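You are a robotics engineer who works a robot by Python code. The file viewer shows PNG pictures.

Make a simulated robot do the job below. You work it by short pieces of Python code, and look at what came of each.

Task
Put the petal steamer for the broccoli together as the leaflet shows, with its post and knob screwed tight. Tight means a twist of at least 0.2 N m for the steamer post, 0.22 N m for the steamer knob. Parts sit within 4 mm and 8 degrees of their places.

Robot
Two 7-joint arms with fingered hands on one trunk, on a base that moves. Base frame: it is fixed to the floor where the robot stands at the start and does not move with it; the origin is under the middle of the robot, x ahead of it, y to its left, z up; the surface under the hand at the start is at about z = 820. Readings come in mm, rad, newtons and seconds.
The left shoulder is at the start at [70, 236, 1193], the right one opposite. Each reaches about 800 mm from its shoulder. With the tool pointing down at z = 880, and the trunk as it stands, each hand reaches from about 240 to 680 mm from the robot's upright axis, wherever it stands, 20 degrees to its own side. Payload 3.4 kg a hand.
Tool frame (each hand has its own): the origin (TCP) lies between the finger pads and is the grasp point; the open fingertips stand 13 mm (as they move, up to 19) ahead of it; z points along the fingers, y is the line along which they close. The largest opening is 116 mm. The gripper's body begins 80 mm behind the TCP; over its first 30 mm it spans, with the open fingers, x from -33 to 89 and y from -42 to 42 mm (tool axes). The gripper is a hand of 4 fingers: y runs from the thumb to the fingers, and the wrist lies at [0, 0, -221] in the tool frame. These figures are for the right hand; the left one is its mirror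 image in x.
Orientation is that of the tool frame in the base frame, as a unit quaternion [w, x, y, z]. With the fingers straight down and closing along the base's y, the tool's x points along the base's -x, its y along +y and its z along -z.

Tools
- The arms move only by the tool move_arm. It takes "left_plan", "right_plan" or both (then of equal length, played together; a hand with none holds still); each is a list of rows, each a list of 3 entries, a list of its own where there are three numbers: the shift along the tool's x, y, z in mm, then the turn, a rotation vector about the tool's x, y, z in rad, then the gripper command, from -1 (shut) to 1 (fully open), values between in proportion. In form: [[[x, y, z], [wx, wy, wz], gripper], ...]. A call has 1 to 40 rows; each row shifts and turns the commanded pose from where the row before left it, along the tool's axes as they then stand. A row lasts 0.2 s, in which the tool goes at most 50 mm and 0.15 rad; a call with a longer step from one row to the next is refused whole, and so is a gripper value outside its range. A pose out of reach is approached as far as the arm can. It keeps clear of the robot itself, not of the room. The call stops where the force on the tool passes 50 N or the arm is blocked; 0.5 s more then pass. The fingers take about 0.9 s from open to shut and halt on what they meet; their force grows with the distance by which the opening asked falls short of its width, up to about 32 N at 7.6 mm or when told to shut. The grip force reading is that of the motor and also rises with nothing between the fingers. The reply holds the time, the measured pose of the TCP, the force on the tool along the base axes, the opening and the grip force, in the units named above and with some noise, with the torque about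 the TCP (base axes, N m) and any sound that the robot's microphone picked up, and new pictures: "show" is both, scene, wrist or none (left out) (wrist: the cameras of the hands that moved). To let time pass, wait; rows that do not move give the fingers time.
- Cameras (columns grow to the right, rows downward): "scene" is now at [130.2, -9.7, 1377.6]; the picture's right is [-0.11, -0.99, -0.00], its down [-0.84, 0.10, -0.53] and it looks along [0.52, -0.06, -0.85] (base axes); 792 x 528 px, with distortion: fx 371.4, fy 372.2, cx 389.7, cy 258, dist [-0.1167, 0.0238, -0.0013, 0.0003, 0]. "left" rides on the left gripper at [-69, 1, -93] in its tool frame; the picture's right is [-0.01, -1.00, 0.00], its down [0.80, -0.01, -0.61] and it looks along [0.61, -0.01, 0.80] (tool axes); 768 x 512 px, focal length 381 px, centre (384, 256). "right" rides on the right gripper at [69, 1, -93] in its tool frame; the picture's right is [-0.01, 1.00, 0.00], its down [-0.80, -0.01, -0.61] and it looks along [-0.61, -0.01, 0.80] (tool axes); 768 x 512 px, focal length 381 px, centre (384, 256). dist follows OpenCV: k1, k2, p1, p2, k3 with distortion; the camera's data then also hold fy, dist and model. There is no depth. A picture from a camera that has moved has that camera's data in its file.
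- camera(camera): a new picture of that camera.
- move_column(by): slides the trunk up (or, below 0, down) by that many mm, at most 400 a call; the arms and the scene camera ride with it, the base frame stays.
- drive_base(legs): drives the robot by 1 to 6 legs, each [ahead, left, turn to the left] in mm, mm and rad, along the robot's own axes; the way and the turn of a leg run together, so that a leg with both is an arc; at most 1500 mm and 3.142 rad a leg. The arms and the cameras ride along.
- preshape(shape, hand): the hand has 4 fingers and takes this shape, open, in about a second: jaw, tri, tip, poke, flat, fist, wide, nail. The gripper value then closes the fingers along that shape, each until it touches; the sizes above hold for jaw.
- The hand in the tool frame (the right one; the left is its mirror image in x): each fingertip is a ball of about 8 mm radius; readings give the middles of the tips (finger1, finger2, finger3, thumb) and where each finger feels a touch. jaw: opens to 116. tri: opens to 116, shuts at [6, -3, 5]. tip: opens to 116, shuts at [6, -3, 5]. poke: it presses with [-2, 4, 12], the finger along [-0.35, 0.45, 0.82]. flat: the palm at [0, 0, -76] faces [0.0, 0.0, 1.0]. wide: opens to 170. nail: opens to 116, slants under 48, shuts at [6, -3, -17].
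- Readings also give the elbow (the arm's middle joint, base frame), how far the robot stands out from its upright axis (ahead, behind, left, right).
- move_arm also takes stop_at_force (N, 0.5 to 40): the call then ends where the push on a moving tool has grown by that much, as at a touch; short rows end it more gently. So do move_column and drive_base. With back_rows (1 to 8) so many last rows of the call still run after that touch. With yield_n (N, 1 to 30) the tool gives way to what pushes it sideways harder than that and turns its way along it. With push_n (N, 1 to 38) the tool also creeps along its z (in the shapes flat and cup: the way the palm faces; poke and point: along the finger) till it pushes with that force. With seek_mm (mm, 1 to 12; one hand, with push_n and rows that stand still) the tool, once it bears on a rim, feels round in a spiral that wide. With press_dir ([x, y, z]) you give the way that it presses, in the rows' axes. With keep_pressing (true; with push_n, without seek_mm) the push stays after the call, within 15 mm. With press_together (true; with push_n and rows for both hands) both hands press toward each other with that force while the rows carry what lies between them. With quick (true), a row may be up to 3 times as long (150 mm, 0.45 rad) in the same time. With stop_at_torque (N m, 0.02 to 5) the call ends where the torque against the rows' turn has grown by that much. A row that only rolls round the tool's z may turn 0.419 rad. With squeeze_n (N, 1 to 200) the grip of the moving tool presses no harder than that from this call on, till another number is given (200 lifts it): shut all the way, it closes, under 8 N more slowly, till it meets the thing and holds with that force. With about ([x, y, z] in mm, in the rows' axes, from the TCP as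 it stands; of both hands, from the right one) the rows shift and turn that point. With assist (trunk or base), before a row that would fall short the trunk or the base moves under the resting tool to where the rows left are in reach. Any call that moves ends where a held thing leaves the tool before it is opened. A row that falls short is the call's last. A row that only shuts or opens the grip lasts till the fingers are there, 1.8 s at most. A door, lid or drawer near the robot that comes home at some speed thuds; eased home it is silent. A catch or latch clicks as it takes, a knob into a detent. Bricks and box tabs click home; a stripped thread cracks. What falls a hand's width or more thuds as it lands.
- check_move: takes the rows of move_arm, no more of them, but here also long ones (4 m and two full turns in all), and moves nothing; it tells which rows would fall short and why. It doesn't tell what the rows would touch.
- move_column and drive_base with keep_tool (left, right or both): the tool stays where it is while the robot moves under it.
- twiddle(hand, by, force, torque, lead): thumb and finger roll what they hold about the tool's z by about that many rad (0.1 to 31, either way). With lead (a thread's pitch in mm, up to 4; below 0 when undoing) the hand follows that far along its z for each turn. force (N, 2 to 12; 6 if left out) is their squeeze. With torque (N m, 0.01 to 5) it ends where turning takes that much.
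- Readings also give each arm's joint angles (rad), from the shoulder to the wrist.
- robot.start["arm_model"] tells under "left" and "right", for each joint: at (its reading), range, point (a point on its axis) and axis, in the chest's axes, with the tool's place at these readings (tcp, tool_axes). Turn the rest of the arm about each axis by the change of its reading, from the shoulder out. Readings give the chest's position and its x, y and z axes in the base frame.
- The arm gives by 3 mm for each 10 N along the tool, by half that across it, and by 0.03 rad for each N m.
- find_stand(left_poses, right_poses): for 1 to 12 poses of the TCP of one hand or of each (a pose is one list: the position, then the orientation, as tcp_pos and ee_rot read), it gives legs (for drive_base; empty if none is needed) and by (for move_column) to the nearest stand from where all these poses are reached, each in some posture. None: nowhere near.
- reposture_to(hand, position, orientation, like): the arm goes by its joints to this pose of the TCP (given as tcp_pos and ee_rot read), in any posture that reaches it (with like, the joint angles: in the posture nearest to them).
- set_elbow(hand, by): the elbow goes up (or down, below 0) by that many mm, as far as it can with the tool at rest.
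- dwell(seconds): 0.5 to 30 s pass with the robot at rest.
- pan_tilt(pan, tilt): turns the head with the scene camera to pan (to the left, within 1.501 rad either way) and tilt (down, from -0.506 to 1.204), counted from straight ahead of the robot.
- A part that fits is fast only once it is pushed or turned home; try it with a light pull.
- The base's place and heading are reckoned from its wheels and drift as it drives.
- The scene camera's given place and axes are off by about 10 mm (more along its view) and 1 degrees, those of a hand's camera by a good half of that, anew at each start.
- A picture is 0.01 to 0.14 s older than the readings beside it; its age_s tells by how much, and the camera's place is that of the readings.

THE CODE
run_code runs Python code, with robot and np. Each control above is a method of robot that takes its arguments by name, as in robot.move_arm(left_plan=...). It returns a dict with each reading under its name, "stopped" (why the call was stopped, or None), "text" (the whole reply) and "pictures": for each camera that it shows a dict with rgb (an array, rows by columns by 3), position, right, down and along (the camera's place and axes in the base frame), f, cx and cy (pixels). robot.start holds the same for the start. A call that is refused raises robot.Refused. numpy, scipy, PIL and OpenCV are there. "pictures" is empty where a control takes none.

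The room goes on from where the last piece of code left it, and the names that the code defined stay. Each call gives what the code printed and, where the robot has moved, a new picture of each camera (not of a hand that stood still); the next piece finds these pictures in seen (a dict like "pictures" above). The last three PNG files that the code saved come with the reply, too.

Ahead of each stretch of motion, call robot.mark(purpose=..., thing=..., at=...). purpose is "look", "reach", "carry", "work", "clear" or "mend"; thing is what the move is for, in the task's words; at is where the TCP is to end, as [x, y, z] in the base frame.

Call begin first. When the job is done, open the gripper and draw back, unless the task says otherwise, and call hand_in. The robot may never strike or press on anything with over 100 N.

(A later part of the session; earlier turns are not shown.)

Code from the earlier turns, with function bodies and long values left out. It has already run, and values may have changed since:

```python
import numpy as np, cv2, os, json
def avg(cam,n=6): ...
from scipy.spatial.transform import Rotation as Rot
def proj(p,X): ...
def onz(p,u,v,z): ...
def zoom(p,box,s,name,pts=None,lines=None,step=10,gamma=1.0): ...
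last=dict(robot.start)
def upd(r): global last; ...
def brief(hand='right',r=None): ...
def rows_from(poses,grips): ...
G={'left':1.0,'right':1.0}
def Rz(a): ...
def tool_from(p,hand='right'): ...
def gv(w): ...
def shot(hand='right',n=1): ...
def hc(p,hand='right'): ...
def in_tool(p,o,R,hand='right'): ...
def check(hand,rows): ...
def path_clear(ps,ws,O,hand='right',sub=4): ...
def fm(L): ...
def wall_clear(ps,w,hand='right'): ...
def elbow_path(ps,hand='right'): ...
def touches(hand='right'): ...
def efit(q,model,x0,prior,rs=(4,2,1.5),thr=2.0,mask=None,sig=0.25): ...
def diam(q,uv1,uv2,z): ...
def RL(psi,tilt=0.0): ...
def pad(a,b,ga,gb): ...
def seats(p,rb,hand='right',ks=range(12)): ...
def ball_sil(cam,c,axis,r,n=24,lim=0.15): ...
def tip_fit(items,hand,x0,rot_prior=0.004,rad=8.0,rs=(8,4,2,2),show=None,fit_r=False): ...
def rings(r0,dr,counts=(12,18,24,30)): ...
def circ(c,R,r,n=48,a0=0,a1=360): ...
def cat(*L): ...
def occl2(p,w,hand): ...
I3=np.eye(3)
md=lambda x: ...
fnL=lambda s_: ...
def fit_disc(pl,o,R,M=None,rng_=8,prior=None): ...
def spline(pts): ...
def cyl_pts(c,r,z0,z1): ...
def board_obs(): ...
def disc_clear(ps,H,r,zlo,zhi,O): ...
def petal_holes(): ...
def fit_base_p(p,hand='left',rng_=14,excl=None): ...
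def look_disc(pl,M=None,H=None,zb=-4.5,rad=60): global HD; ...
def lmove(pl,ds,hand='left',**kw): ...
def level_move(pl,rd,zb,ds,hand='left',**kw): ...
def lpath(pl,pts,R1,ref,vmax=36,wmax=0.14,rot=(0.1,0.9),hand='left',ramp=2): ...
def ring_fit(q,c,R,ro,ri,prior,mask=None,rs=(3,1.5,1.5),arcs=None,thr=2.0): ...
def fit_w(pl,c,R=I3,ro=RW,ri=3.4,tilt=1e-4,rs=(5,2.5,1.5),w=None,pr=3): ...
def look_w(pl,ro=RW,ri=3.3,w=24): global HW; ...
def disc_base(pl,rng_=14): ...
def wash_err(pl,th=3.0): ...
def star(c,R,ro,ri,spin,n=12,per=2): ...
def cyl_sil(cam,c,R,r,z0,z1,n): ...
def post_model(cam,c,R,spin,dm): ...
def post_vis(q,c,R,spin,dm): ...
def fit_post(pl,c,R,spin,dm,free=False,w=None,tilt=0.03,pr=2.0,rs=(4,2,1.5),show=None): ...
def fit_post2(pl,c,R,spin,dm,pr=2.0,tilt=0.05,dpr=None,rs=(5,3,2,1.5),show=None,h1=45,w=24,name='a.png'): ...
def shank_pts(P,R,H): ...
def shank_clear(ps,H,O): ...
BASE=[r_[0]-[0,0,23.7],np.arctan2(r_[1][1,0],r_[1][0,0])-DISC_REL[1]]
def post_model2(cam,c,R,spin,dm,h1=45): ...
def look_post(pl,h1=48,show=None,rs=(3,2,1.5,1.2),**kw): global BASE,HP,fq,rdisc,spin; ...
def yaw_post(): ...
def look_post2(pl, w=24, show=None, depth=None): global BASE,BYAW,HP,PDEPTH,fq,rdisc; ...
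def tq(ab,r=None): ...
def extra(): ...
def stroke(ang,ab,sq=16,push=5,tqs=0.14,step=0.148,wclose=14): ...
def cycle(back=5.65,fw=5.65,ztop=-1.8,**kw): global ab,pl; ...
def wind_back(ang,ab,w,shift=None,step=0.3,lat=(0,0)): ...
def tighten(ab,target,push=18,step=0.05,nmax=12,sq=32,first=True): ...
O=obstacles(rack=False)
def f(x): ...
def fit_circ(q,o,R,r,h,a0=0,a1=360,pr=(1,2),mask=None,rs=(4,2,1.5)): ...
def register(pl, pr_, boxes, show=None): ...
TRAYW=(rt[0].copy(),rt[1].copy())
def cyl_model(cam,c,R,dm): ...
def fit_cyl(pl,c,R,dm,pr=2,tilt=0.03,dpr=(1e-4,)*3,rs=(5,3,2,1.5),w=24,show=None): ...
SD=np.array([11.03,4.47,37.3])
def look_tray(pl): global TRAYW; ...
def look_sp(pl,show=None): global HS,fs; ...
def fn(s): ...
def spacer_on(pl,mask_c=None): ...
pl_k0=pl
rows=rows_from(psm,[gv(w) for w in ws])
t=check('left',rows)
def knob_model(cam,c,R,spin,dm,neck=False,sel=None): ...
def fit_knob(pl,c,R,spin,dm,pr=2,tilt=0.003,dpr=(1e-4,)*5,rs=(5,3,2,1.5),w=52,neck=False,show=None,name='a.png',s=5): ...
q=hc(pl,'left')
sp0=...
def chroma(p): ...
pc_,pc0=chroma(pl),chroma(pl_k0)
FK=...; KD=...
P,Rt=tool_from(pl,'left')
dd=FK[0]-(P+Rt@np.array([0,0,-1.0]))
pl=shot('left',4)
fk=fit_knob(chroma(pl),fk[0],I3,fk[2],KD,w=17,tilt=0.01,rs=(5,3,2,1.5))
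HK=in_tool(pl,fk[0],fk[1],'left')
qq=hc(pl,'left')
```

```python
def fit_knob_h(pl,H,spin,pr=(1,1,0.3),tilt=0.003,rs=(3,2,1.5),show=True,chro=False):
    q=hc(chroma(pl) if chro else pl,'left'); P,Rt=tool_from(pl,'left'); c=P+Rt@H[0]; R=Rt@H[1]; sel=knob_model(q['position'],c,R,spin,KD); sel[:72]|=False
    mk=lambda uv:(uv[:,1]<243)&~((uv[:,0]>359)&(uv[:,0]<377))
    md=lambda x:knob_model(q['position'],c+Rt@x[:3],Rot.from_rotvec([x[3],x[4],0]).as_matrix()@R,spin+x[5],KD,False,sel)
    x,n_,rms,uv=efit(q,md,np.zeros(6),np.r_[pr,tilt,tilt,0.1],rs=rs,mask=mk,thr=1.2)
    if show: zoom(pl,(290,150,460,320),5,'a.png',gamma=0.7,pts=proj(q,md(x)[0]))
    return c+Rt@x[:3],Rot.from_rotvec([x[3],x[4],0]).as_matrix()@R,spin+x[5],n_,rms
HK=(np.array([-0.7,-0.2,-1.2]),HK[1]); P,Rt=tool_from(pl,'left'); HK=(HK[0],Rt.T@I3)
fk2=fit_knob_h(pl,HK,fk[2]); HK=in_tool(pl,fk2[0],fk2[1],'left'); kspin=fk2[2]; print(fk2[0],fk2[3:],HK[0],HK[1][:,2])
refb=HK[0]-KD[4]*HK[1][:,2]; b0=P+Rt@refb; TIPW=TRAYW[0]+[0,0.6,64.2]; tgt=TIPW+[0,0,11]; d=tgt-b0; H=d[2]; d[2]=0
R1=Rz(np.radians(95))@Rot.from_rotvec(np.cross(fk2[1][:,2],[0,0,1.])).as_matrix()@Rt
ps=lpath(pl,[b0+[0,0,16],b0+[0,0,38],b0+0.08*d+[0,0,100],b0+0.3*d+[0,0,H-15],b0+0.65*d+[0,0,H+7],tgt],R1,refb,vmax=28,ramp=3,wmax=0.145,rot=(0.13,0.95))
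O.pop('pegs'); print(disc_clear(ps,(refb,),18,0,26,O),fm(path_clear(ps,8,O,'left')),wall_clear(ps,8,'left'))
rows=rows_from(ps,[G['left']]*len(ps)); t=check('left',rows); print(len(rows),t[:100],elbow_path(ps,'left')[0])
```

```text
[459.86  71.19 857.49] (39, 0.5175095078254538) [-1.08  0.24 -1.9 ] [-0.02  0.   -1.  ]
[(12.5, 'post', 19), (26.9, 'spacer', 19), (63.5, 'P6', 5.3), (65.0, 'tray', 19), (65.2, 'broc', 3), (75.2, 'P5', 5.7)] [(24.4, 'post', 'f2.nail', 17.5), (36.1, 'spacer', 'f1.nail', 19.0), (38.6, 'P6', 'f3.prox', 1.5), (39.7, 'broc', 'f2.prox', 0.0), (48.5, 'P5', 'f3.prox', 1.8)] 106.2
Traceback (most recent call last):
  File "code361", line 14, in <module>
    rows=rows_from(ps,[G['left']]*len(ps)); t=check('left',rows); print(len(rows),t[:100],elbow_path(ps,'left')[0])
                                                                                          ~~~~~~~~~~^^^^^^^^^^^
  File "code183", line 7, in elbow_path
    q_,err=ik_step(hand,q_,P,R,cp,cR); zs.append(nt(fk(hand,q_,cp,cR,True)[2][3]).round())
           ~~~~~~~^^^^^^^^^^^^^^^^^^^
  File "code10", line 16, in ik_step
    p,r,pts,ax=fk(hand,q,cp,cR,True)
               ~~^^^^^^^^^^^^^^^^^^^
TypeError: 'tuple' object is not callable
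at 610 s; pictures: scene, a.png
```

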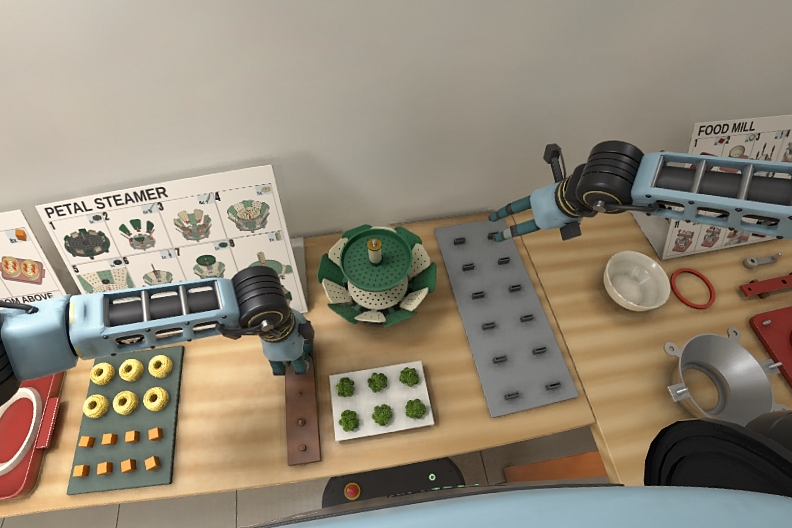

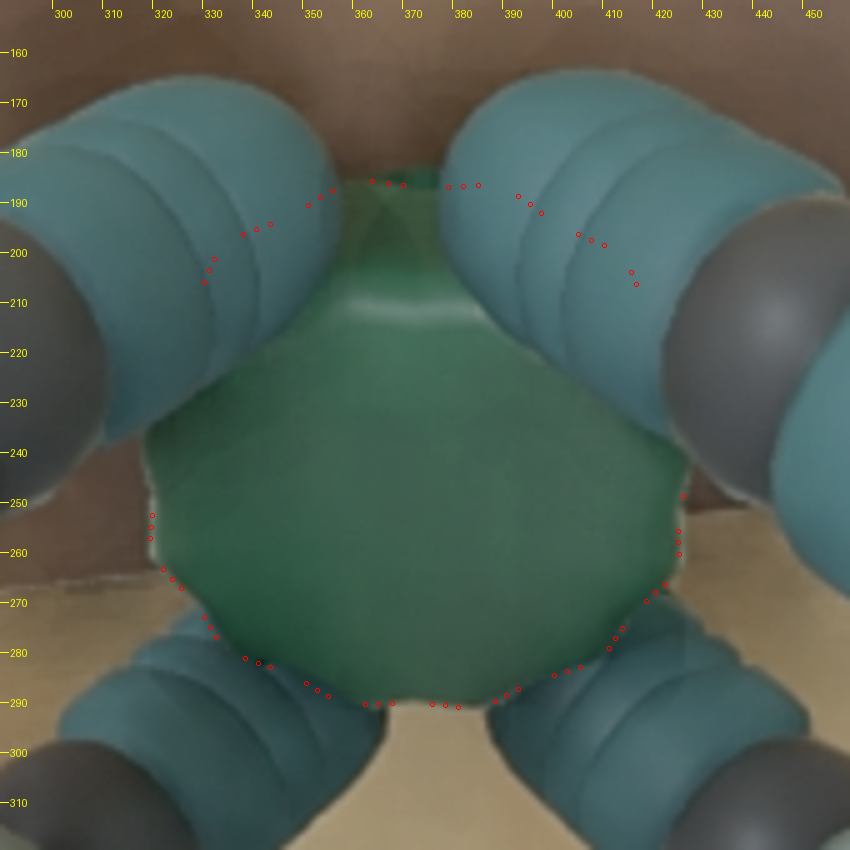

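```python
print(len(rows),t[:200])
if 'short' not in t:
    robot.mark(purpose='carry',thing='steamer knob',at=ps[-1][0].tolist())
    upd(robot.move_arm(left_plan=rows)); brief('left'); print(extra()); shot('left'); pl=shot('left',4)
    kspin0=kspin; tr=look_tray(pl); fk2=fit_knob_h(pl,HK,kspin); print(in_tool(pl,fk2[0],fk2[1],'left')[0],fk2[3:])
    zoom(pl,(280,90,470,300),5,'b.png',gamma=0.7)
```

```text
19 every row is in reach
left fingertips at the last pose, as now bent (base frame): [[622.0, -55.0, 1042.0], [656.0, -38.0, 1042.0], [650.0, -20.0, 1041.0], [615.0, -37.0, 1042.0]]
t 614.2 stop None P [634.6, -35.2, 1045.3] F [0.1, -0.2, -0.1] T [-0.03, 0.0, -0.01] open 7.1 gf 10.3
   q [1.379, 0.093, -1.468, 1.246, -1.765, 1.587, 2.669] chest [169.5, -192.8, 1318.4] ['left_touch: [[-14.0, 7.3, 5.0], [14.7, 7.5, 6.6], [14.0, -8.0, 4.0], [-15.6, -6.5, 7.3]]']
["left joints allow a turn about the tool's z of: [5.585, -0.349]"]
tray [634.   -36.89 941.72] tilt [0.02 0.05] yaw -2.1 57
[-1.83 -0.29 -2.85] (36, 0.5526657780595537)
at 614 s; pictures: scene, left, a.png, b.png
```

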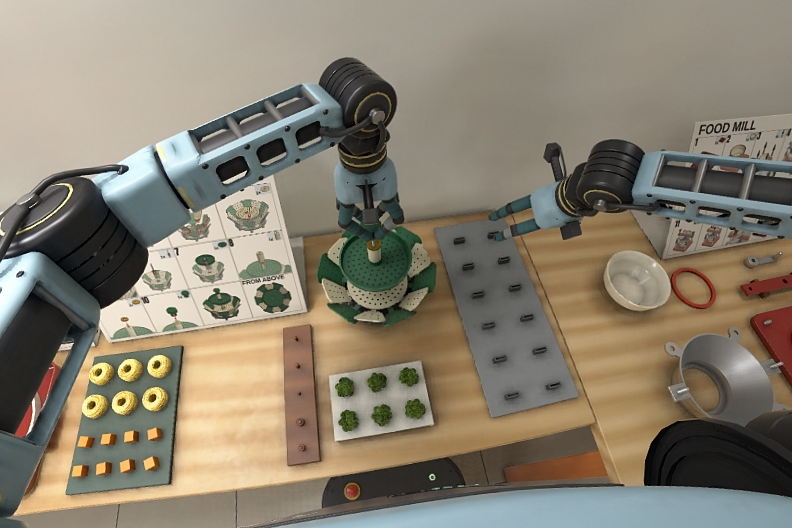

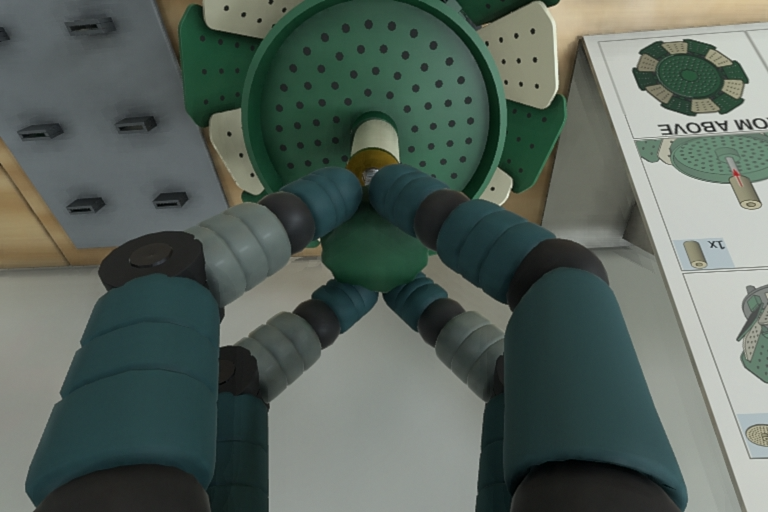

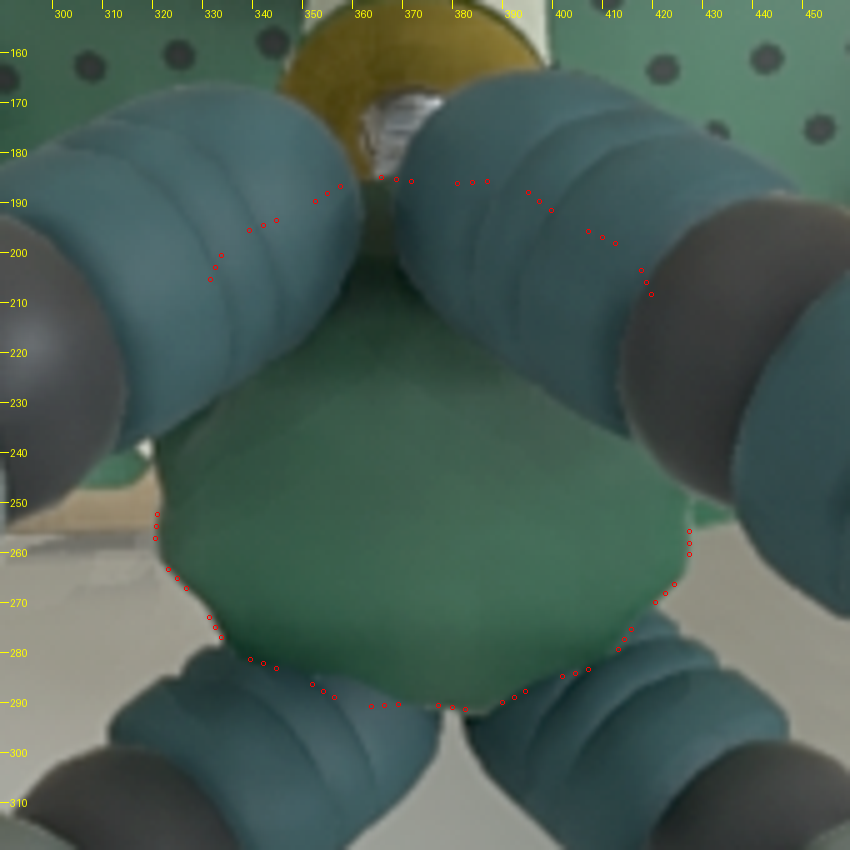

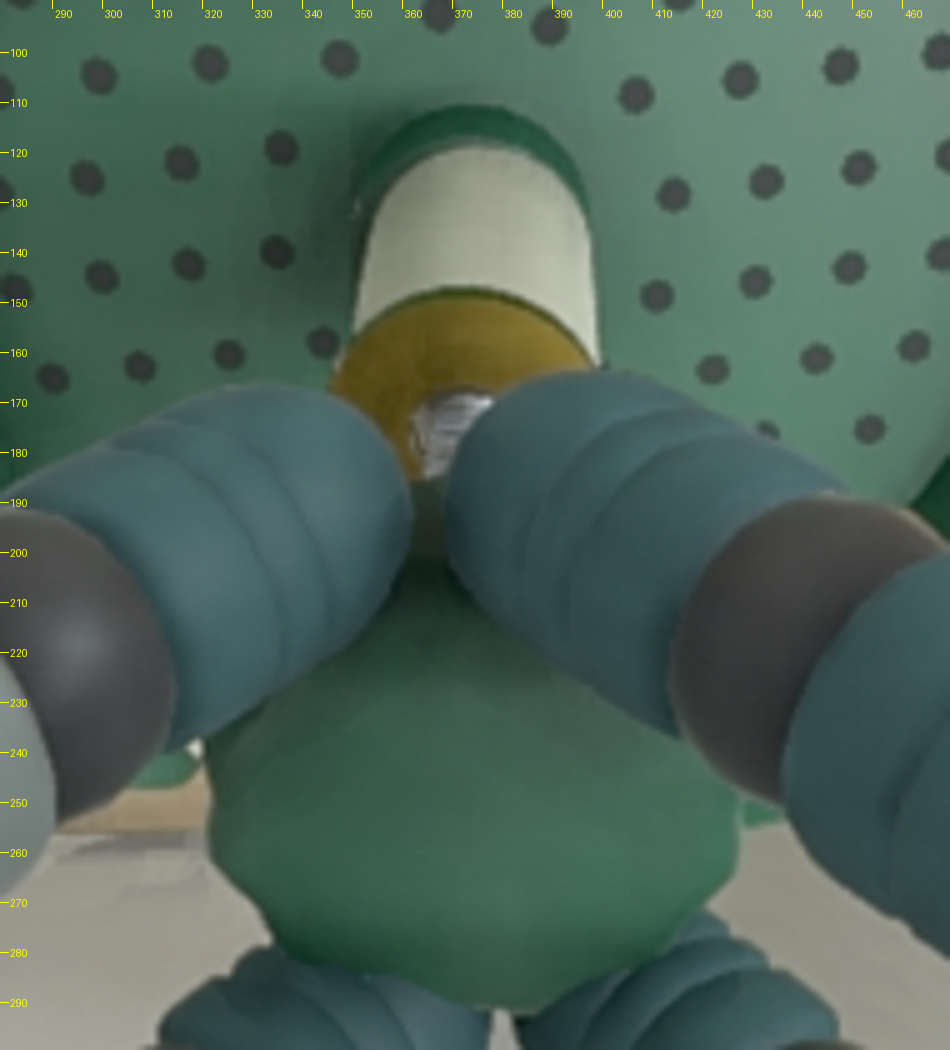

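```python
TR1=TRAYW; q0=hc(pl_k0,'left'); tr0=look_tray(pl_k0); TRAYW=TR1
for h in (63,64,65): print(h,onz(q0,369.4,219.7,tr0[0][2]+h)-tr0[0])
x,n_,rms,uv=efit(q0,lambda x:cat(circ(tr0[0]+[0,0.6,64]+x,I3,2.0,16),circ(tr0[0]+[0,0.6,64-12.2]+x,I3,3.0,9,-20,80)),np.zeros(3),np.array([1.5,1.5,1.]),rs=(3,2,1.5),thr=1.0); print(x+[0,0.6,64],n_,rms)
tr=look_tray(pl); q=hc(pl,'left'); P,Rt=tool_from(pl,'left')
mk=lambda uv:(uv[:,1]>162)
x,n_,rms,uv=efit(q,lambda x:cat(cyl_sil(q['position'],tr[0]+x,I3,SD[0],12,46,12),circ(tr[0]+x+[0,0,10.7],I3,SD[0],15,140,260),circ(tr[0]+x+[0,0,51.8],I3,12,15,140,260)),np.array([0,0.6,0]),np.array([1.5,1.5,.3]),rs=(3,2,1.5),thr=1.0,mask=mk); print('spacer',x,n_,rms)
for HKx in ([-0.3,-0.3,-0.8],[-1.2,-0.3,-2.0]):
    b=P+Rt@(np.array(HKx)+[0,0,KD[4]]); print('neck-tray',b-tr[0])
print(np.degrees(-Rt[:2,2]),np.degrees((Rt@HK[1])[:2,2]))
sc=avg('scene',6); zoom(sc,(350,200,400,275),12,'a.png',gamma=0.6,step=5)
```

```text
tray [635.86 -37.38 943.37] tilt [-0.02  0.15] yaw -2.1 56
63 [-1.24  0.35 63.  ]
64 [-0.68  0.62 64.  ]
65 [-0.12  0.88 65.  ]
[ 0.71  1.02 66.38] 23 0.34146082388262944
tray [634.   -36.89 941.72] tilt [0.02 0.05] yaw -2.1 57
spacer [-0.43  0.74 -1.29] 51 0.4918941681275201
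neck-tray [ 0.09  2.55 77.4 ]
neck-tray [-0.74  2.26 78.62]
[0.81 0.69] [0.08 0.15]
at 614 s; pictures: a.png
```

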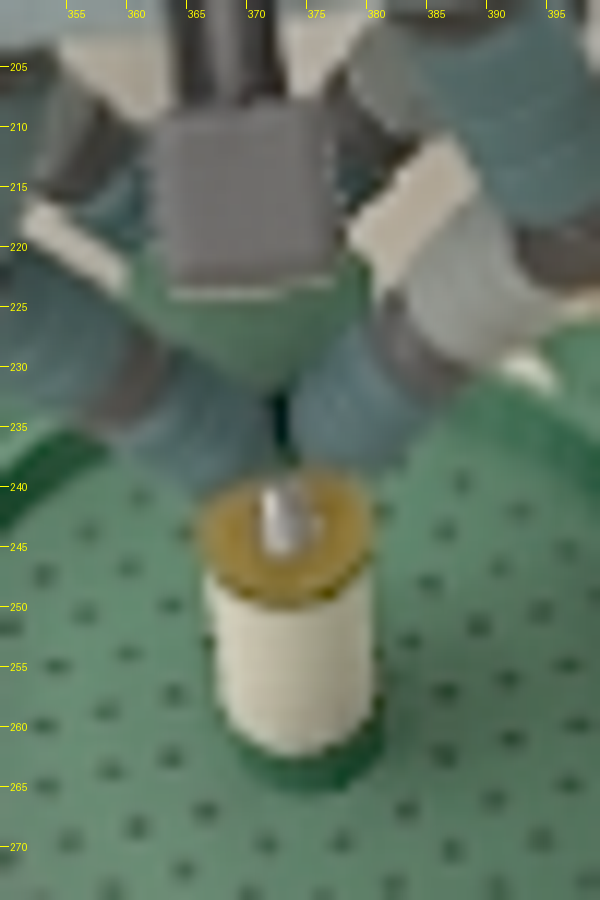

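```python
HK=(np.array([-0.7,-0.3,-1.3]),HK[1]); TIP_REL=np.array([-0.3,0.75,64.5])
def knob_err(pl):
    tr=look_tray(pl); P,Rt=tool_from(pl,'left'); e=P+Rt@(HK[0]-KD[4]*HK[1][:,2])-tr[0]-TIP_REL; print('neck-tip',e.round(2),'tool tilt',np.degrees(-Rt[:2,2]).round(2)); return e
e=knob_err(pl); dd=-e+[0,0,3.2]
robot.mark(purpose='carry',thing='steamer knob',at=(P-e+[0,0,-8]).tolist())
pl=lmove(pl,[dd*[.6,.6,.35],dd*[.4,.4,.45],dd*[0,0,.2]]); e=knob_err(pl)
```

```text
tray [634.   -36.89 941.72] tilt [0.02 0.05] yaw -2.1 57
neck-tip [ 0.35  1.92 13.4 ] tool tilt [0.81 0.69]
t 615.5 stop None P [634.8, -37.9, 1035.0] F [-0.3, 0.4, -0.9] T [0.0, -0.04, -0.02] open 7.1 gf 9.7
   q [1.363, 0.08, -1.48, 1.229, -1.778, 1.566, 2.665] chest [169.5, -192.9, 1318.4] ['left_touch: [[-13.7, 7.3, 3.5], [14.0, 7.3, 6.2], [14.0, -7.4, 4.0], [-15.1, -7.4, 7.3]]']
tray [632.62 -37.62 942.86] tilt [0.02 0.02] yaw -2.2 57
neck-tip [ 1.88 -0.77  2.68] tool tilt [0.62 0.66]
at 615 s; pictures: scene, left
```

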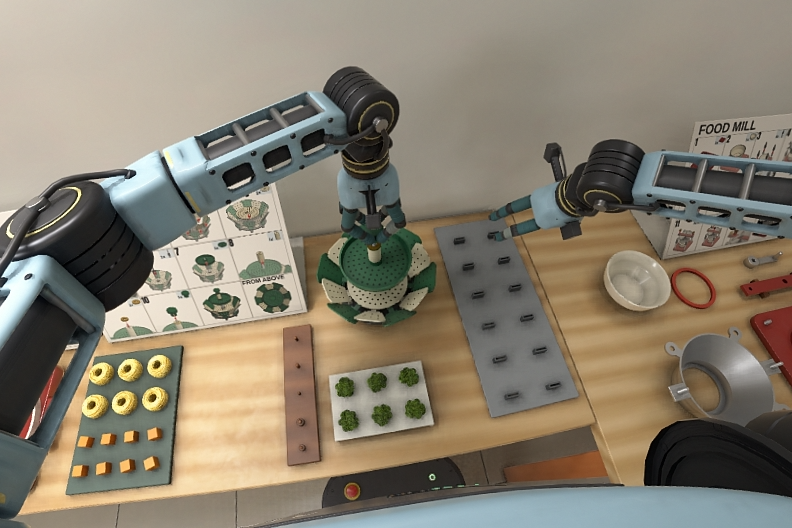

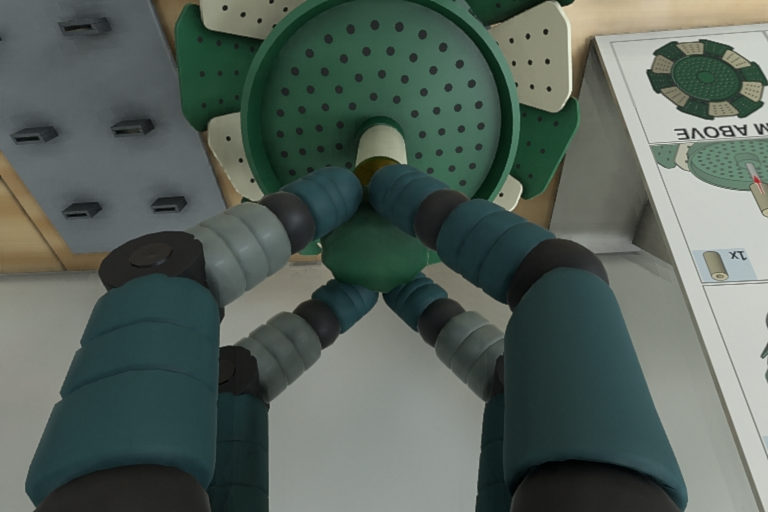

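```python
dd=-e*[1,1,0]+[0,0,-0.6]
pl=lmove(pl,[dd*0.6,dd*0.4]); e=knob_err(pl)
if np.hypot(*e[:2])<1.0:
    pl=lmove(pl,[[-e[0]*.3,-e[1]*.3,-1.2]]*2+[[0,0,-1.2]]*9,stop_at_force=3.0); e=knob_err(pl)
```

```text
t 616.1 stop None P [633.4, -37.3, 1034.0] F [0.4, 0.2, 0.0] T [0.0, 0.02, 0.0] open 7.1 gf 10.0
   q [1.36, 0.091, -1.482, 1.246, -1.778, 1.566, 2.672] chest [169.5, -192.7, 1318.4] ['left_touch: [[-13.8, 7.5, 4.2], [14.2, 7.2, 7.3], [13.2, -7.6, 3.9], [-15.4, -7.2, 6.8]]']
tray [633.39 -37.4  943.65] tilt [-0.05  0.08] yaw -2.1 54
neck-tip [-0.29 -0.05  1.58] tool tilt [0.59 0.78]
t 618.8 stop stopped in row 11 (left hand): the force on the tool changed by as much as was asked; the commanded pose now lies on the row's line, as far along as the tool got P [635.1, -39.3, 1025.0] F [-0.9, -1.0, -0.6] T [0.04, 0.04, -0.04] open 6.8 gf 9.9
   q [1.347, 0.084, -1.492, 1.232, -1.789, 1.55, 2.667] chest [169.5, -193.0, 1318.3] ['left_touch: [[-15.4, 8.3, 4.1], [13.7, 6.6, 7.1], [14.0, -8.2, 3.8], [-15.4, -7.5, 7.2]]']
tray [634.33 -39.32 942.49] tilt [-0.13 -0.  ] yaw -2.4 51
neck-tip [-0.09 -0.44 -7.53] tool tilt [0.6  0.64]
at 619 s; pictures: scene, left
```

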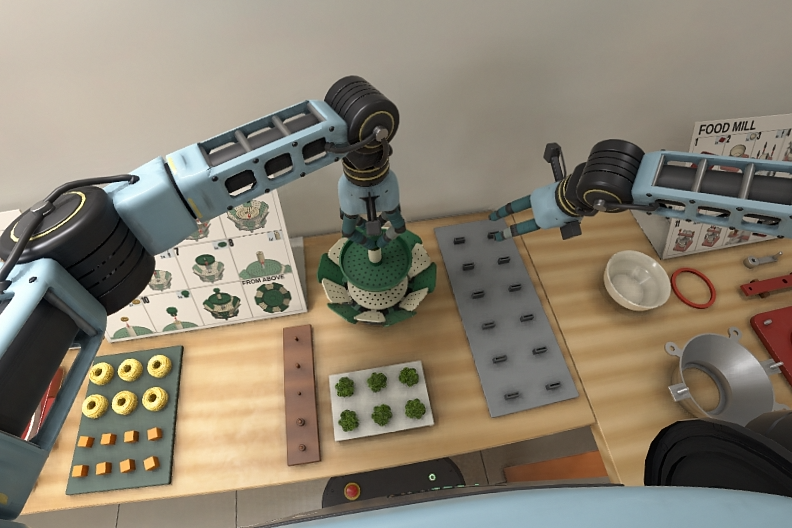

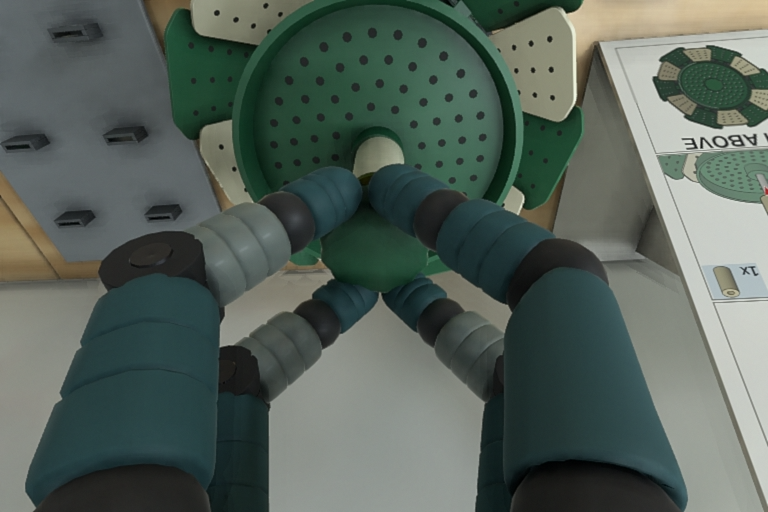

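```python
def kstroke(ang,push=4,tqs=0.12,step=0.35):
    n=int(np.ceil(ang/step))+1; wt=np.ones(n); wt[0]=wt[-1]=0.5; wt*=ang/wt.sum(); j0=last['left_joint angles'][6]
    upd(robot.move_arm(left_plan=[[[0,0,0],[0,0,float(a)],G['left']] for a in wt],push_n=push,stop_at_torque=tqs)); brief('left'); print([l for l in extra() if 'allow' not in l],'j7 turned',round(j0-last['left_joint angles'][6],2))
def look_k(pl):
    e=knob_err(pl); global BASE
    BASE[0]=np.r_[TRAYW[0][:2],TRAYW[0][2]-100.1]; rb=fit_base_p(pl,excl=(TRAYW[0],68))
    if rb is not None: BASE[1]=np.arctan2(rb[1][1,0],rb[1][0,0]); print('petal yaw',round(np.degrees(BASE[1]),2),rb[2],(TRAYW[0]-rb[0]).round(1))
    return e
BASE[1]=np.radians(-23.0); look_k(pl)
robot.mark(purpose='work',thing='steamer knob',at=last['left_tcp_pos'])
kstroke(5.55); shot('left'); pl=shot('left',3); e=look_k(pl); zoom(pl,(280,90,470,300),5,'a.png',gamma=0.7)
```

```text
tray [634.33 -39.32 942.49] tilt [-0.13 -0.  ] yaw -2.4 51
neck-tip [-0.09 -0.44 -7.53] tool tilt [0.6  0.64]
petal yaw -23.27 28 [  0.5  -0.3 100.3]
t 622.8 stop None P [633.7, -38.5, 1024.0] F [1.1, -0.2, 2.9] T [0.05, 0.04, 0.04] open 6.4 gf 10.4
   q [1.461, 0.084, -1.655, 1.229, -1.632, 1.442, -2.868] chest [169.2, -193.0, 1318.4] ['left_touch: [[-13.9, 8.1, 4.2], [13.5, 6.6, 6.9], [14.3, -7.6, 4.1], [-15.1, -6.8, 6.4]]']
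[] j7 turned 5.54
tray [634.56 -37.56 943.02] tilt [ 0.11 -0.01] yaw -3.5 52
neck-tip [-0.12 -0.23 -8.71] tool tilt [0.55 0.67]
petal yaw -24.26 32 [  0.6  -0.4 100.3]
at 623 s; pictures: scene, left, a.png
```

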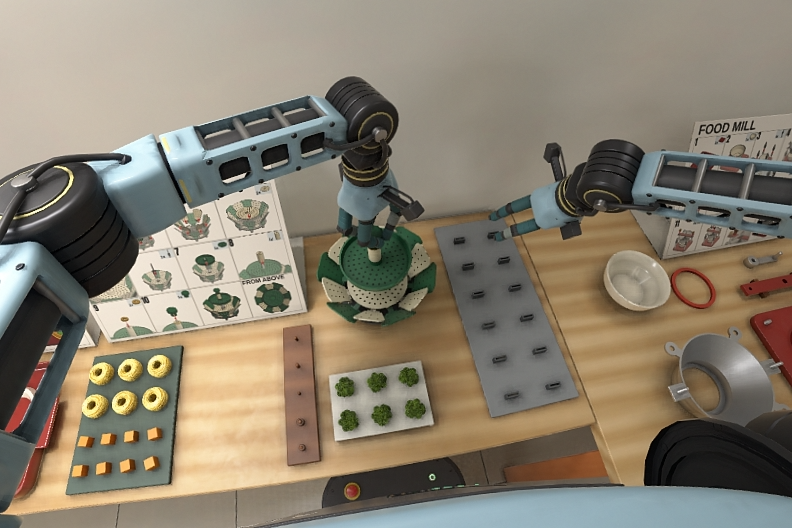

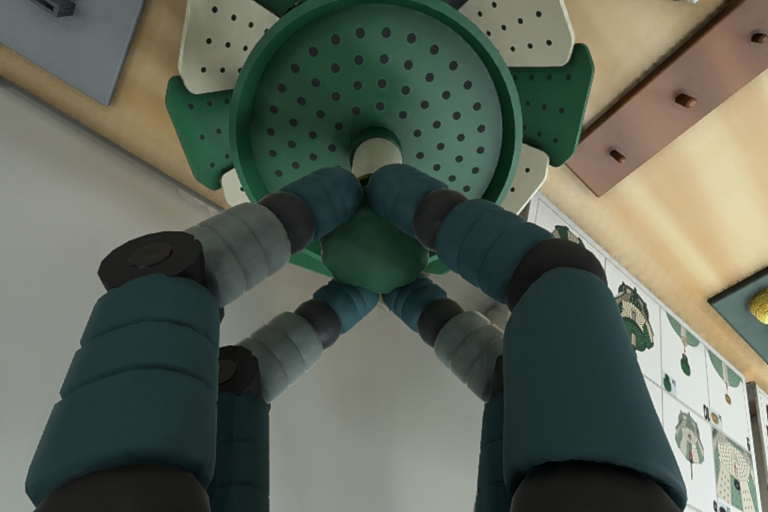

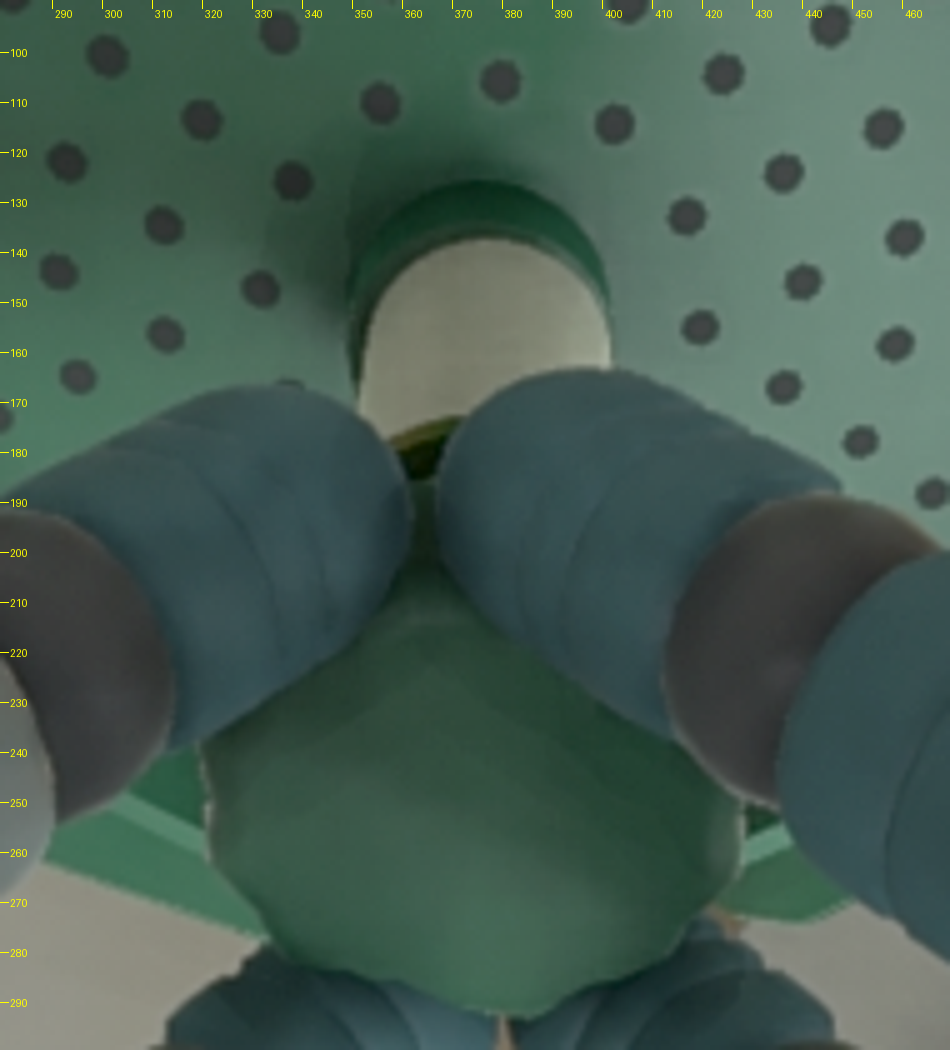

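```python
def kback(ang,w=34,dz=0.0,lat=(0,0),step=0.41):
    n=int(np.ceil(ang/step))+1; wt=np.ones(n); wt[0]=wt[-1]=0.5; wt*=ang/wt.sum(); G['left']=gv(w); rem=ang-np.r_[0,np.cumsum(wt)[:-1]]
    rows=[[[0,0,0],[0,0,0],G['left']]]+[[(Rz(-rm)@np.array([lat[0],lat[1],dz])/n).tolist(),[0,0,-float(a)],G['left']] for a,rm in zip(wt,rem)]
    t=check('left',rows)
    if 'short' in t: print(t); return False
    upd(robot.move_arm(left_plan=rows,quick=True)); brief('left'); return True
KH=64.5-8.5+25.6
def look_ko(pl,w=34,show=True):
    global KH,HKo,kspin
    tr=look_tray(pl); c=tr[0]+[-0.3,0.75,KH]; res=[]
    for sp in np.arange(0,np.pi/6-1e-6,np.pi/24): res.append(fit_knob(pl,c,I3,sp,KD,pr=[0.3,0.3,1.5],w=w,rs=(3,2,1.5)))
    r_=min(res,key=lambda r:r[5]-0.004*r[4]); r_=fit_knob(pl,*r_[:4],pr=[0.3,0.3,1.0],w=w,rs=(2,1.5),show=(280,100,470,310) if show else None); KH=r_[0][2]-tr[0][2]; kspin=r_[2]
    HKo=in_tool(pl,r_[0],r_[1],'left'); print('knob-tray',(r_[0]-tr[0]).round(2),'in tool',HKo[0].round(2),'spin',round(np.degrees(kspin)%30,1),r_[4],round(r_[5],2)); return r_
kback(5.6,dz=-0.8); shot('left'); pl=shot('left',3); r_=look_ko(pl)
```

```text
t 627.3 stop None P [634.2, -38.2, 1024.1] F [0.4, 0.4, 0.3] T [0.0, 0.03, 0.03] open 34.3 gf 0.0
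   q [1.368, 0.082, -1.525, 1.222, -1.754, 1.525, 2.716] chest [169.5, -192.9, 1318.4] []
tray [633.82 -37.26 942.87] tilt [0.05 0.03] yaw -2.9 53
knob-tray [-1.14  0.16 82.8 ] in tool [-2.23 -0.13 -2.6 ] spin 13.5 56 0.5
at 627 s; pictures: scene, left, a.png
```

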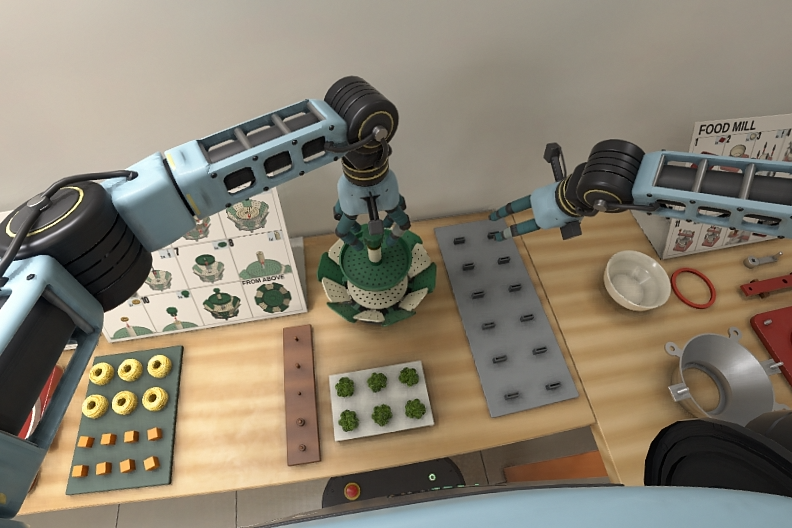

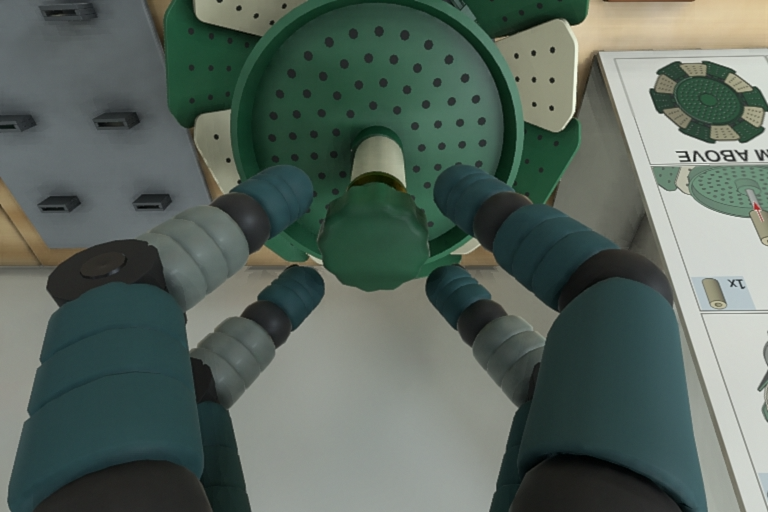

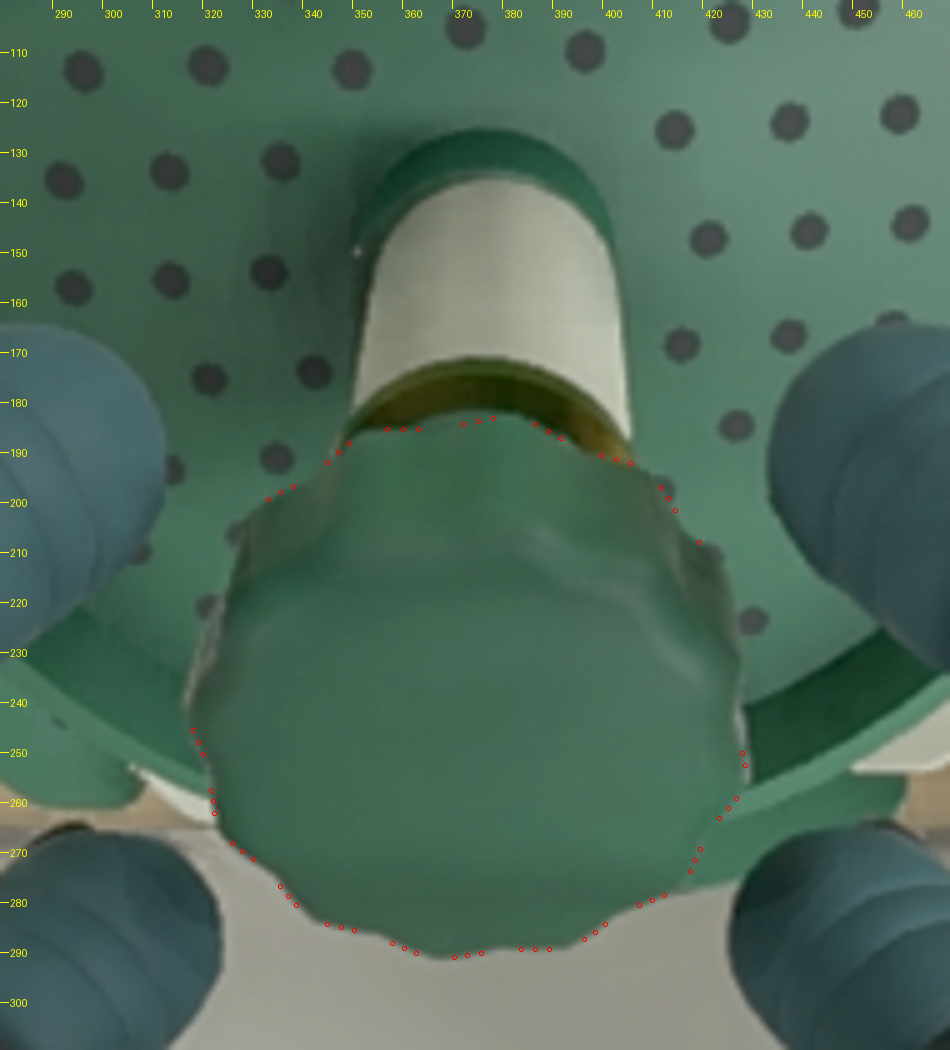

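```python
KT=81.7
def kcycle(fw=5.6,wind=True):
    global pl,KT
    G['left']=gv(6); upd(robot.move_arm(left_plan=[[[0,0,0],[0,0,0],G['left']]],squeeze_n=9)); print('grip',last['left_opening'],last['left_grasp_force'],touches('left'))
    j0=last['left_joint angles'][6]; kstroke(min(fw,j0+2.92)); KT-=(j0-last['left_joint angles'][6])/2/np.pi*1.0; st=last['stopped']
    shot('left'); pl=shot('left',2); look_k(pl); P,Rt=tool_from(pl,'left'); h=Rt.T@(TRAYW[0]+[-0.3,0.75,KT]-P); print('expected knob in tool',h.round(2),'KT',round(KT,2))
    if st or not wind: return st
    ang=2.8-last['left_joint angles'][6]; lat=Rz(ang)@np.r_[h[:2],0]
    kback(ang,dz=float(h[2]+0.3),lat=lat[:2]*0.7); shot('left'); pl=shot('left',2); look_ko(pl); P,Rt=tool_from(pl,'left'); h=Rt.T@(TRAYW[0]+[-0.3,0.75,KT]-P); print('expected knob in tool',h.round(2))
    return 'off' if np.hypot(*h[:2])>2.5 or not -3<h[2]<1.3 else None
for i in range(2):
    st=kcycle(); print('----',st)
    if st: break
```

```text
grip 12.3 6.1 [[-14.5, 10.1, 4.6], [13.1, 8.3, 3.9], [12.9, -7.6, 3.2], [-13.9, -10.2, 5.3]]
t 632.6 stop None P [635.6, -36.5, 1021.2] F [2.0, 1.3, 3.4] T [0.03, 0.0, 0.05] open 11.7 gf 9.0
   q [1.464, 0.08, -1.665, 1.222, -1.625, 1.435, -2.873] chest [169.5, -192.8, 1318.4] ['left_touch: [[-14.2, 10.4, 4.8], [13.4, 6.8, 3.1], [14.1, -6.5, 2.5], [-13.7, -9.0, 3.8]]']
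[] j7 turned 5.59
tray [635.44 -38.45 943.27] tilt [0.08 0.  ] yaw -4.8 49
neck-tip [ -0.42   0.2  -10.45] tool tilt [0.56 0.75]
petal yaw -25.64 31 [  0.5  -0.4 100.2]
expected knob in tool [-0.71 -0.02 -2.46] KT 80.81
t 637.1 stop None P [634.7, -38.1, 1020.6] F [-0.5, -0.1, -0.8] T [0.02, 0.0, 0.02] open 35.4 gf 0.1
   q [1.377, 0.082, -1.548, 1.223, -1.744, 1.508, 2.8] chest [169.5, -192.8, 1318.4] []
tray [635.8  -37.46 943.08] tilt [ 0.09 -0.09] yaw -4.2 55
knob-tray [-1.01 -0.14 82.21] in tool [-0.62  0.02 -5.2 ] spin 24.8 46 0.27
expected knob in tool [ 0.44 -0.45 -3.81]
---- off
at 637 s; pictures: scene, left, a.png
```

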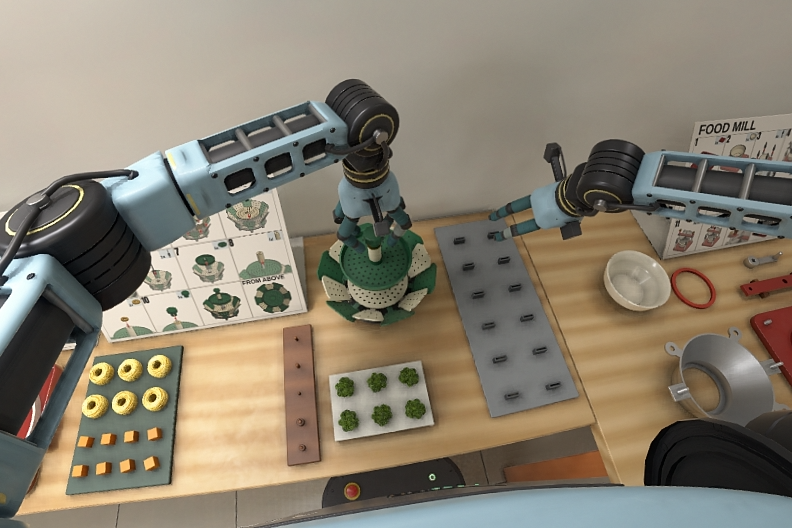

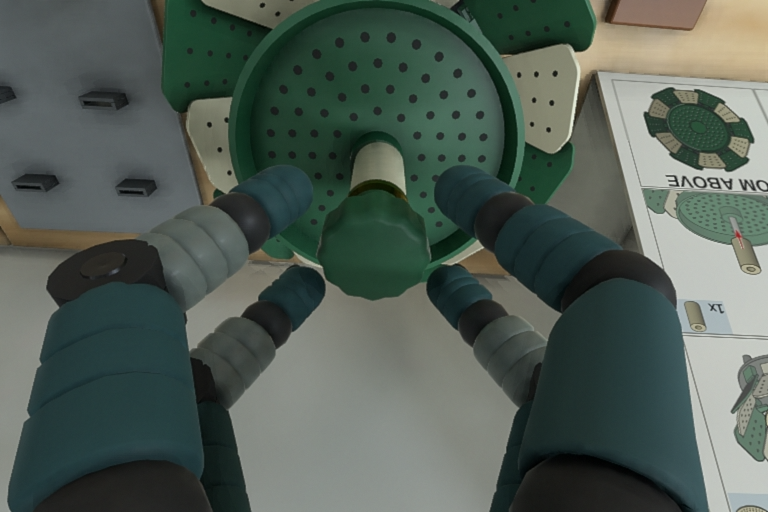

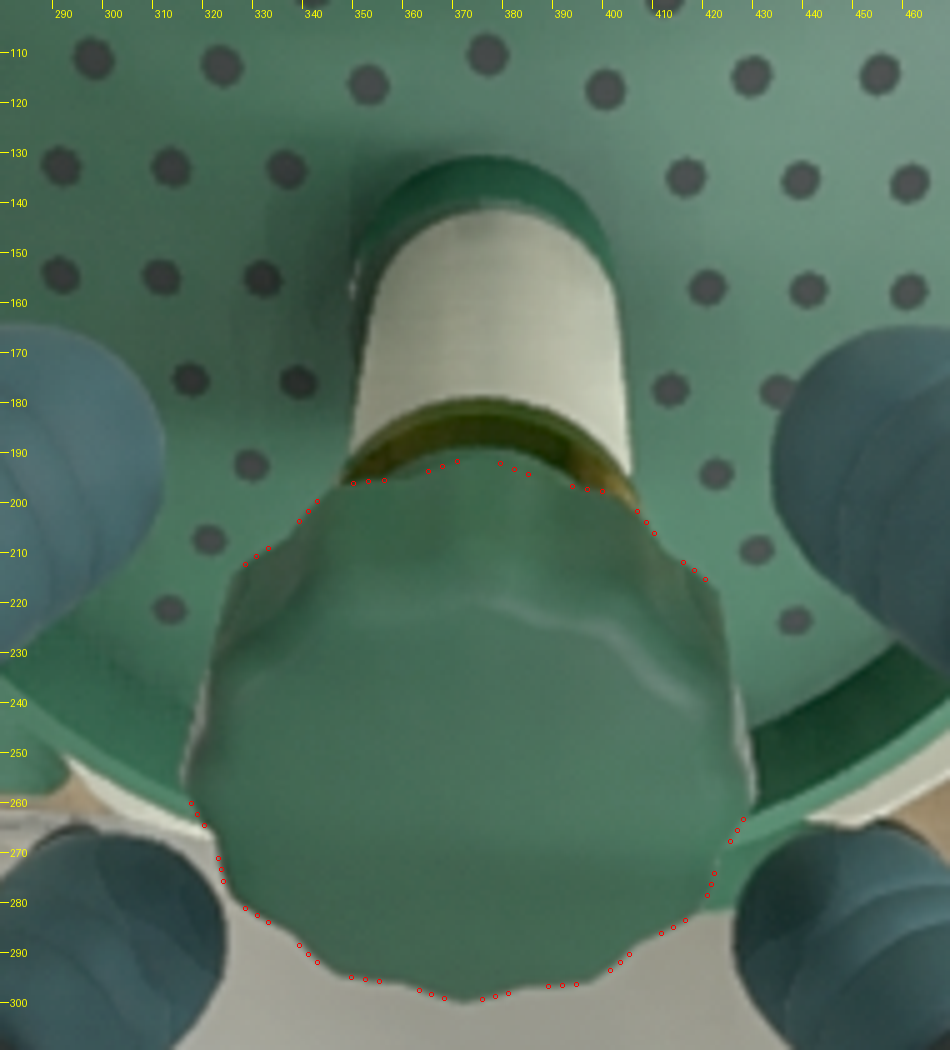

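```python
def kcycle(fw=5.7,wind=True,push=4,tqs=0.12):
    global pl,KT
    P,Rt=tool_from(pl,'left'); h=Rt.T@(TRAYW[0]+[-0.3,0.75,KT]-P); dz=float(h[2]+0.8)
    G['left']=gv(6); rows=[[[0,0,0],[0,0,0],G['left']]]
    if abs(dz)>1.3: rows=[[[0,0,dz],[0,0,0],gv(28)]]+rows
    upd(robot.move_arm(left_plan=rows,squeeze_n=9)); print('grip',last['left_opening'],last['left_grasp_force'],touches('left'))
    j0=last['left_joint angles'][6]; kstroke(min(fw,j0+2.92),push=push,tqs=tqs); KT-=(j0-last['left_joint angles'][6])/2/np.pi*1.0; st=last['stopped']
    shot('left'); pl=shot('left',2); look_k(pl); P,Rt=tool_from(pl,'left'); h=Rt.T@(TRAYW[0]+[-0.3,0.75,KT]-P); print('expected knob in tool',h.round(2),'KT',round(KT,2))
    if st or not wind: return st
    ang=2.8-last['left_joint angles'][6]; lat=Rz(ang)@np.r_[h[:2],0]
    kback(ang,dz=float(h[2]-2.0),lat=lat[:2]*0.7); shot('left'); pl=shot('left',2); look_ko(pl); P,Rt=tool_from(pl,'left'); h=Rt.T@(TRAYW[0]+[-0.3,0.75,KT]-P); print('expected knob in tool',h.round(2))
    return 'off' if np.hypot(*h[:2])>2.8 else None
for i in range(2):
    st=kcycle(); print('----',st)
    if st: break
```

```text
grip 13.9 9.0 [[-14.4, 7.9, 3.9], [13.8, 7.8, 3.8], [14.1, -9.5, 3.8], [-14.2, -9.4, 3.4]]
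t 642.8 stop None P [635.3, -38.0, 1022.3] F [2.3, 0.1, 4.1] T [0.02, -0.01, 0.02] open 13.0 gf 8.6
   q [1.468, 0.077, -1.67, 1.22, -1.62, 1.433, -2.901] chest [169.5, -193.1, 1318.4] ['left_touch: [[-14.0, 7.9, 3.8], [13.1, 7.2, 4.0], [14.3, -9.1, 3.9], [-14.0, -7.5, 2.6]]']
[] j7 turned 5.7
tray [635.2  -38.15 943.13] tilt [ 0.08 -0.05] yaw -5.2 49
neck-tip [ 0.08 -0.73 -9.96] tool tilt [0.57 0.59]
petal yaw -25.96 32 [  0.5  -0.5 100.3]
expected knob in tool [-0.07 -0.95 -1.07] KT 79.9
t 647.3 stop None P [634.3, -37.3, 1024.8] F [0.2, 0.4, -0.1] T [0.04, 0.01, 0.0] open 34.6 gf 0.0
   q [1.395, 0.084, -1.559, 1.229, -1.724, 1.506, 2.803] chest [169.5, -192.8, 1318.4] []
tray [635.05 -37.18 942.82] tilt [-0.02 -0.14] yaw -4.8 54
knob-tray [-1.14 -0.14 81.29] in tool [-0.74 -0.54 -0.4 ] spin 29.5 58 0.44
expected knob in tool [ 0.43 -0.96  0.98]
---- None
grip 12.3 6.8 [[-12.7, 8.5, 3.6], [12.0, 9.8, 3.7], [13.6, -9.2, 5.0], [-13.6, -7.8, 3.6]]
t 653.0 stop None P [633.4, -40.5, 1021.1] F [0.9, -1.7, 4.3] T [0.05, -0.05, 0.05] open 12.9 gf 9.6
   q [1.468, 0.077, -1.676, 1.22, -1.613, 1.428, -2.896] chest [169.6, -192.7, 1319.2] ['left_touch: [[-14.2, 7.5, 3.0], [13.0, 8.9, 4.3], [14.0, -8.6, 4.0], [-13.8, -6.8, 3.2]]']
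[] j7 turned 5.7
tray [633.56 -39.93 942.89] tilt [0.1  0.02] yaw -7.1 48
neck-tip [ -0.73  -1.04 -11.72] tool tilt [0.8  0.76]
petal yaw -27.88 33 [  0.6  -0.5 100.2]
expected knob in tool [ 0.47 -0.44 -1.94] KT 79.0
t 657.5 stop None P [635.1, -39.1, 1023.7] F [-0.8, 0.2, 0.3] T [0.02, -0.02, 0.04] open 34.6 gf 0.0
   q [1.401, 0.079, -1.573, 1.223, -1.712, 1.497, 2.8] chest [169.3, -191.0, 1318.8] []
tray [633.45 -40.76 941.89] tilt [0.03 0.05] yaw -6.7 54
knob-tray [-1.07  0.19 80.37] in tool [-2.03 -1.14 -0.24] spin 4.7 59 0.39
expected knob in tool [-1.06 -1.29  1.12]
---- None
at 657 s; pictures: scene, left, a.png
```

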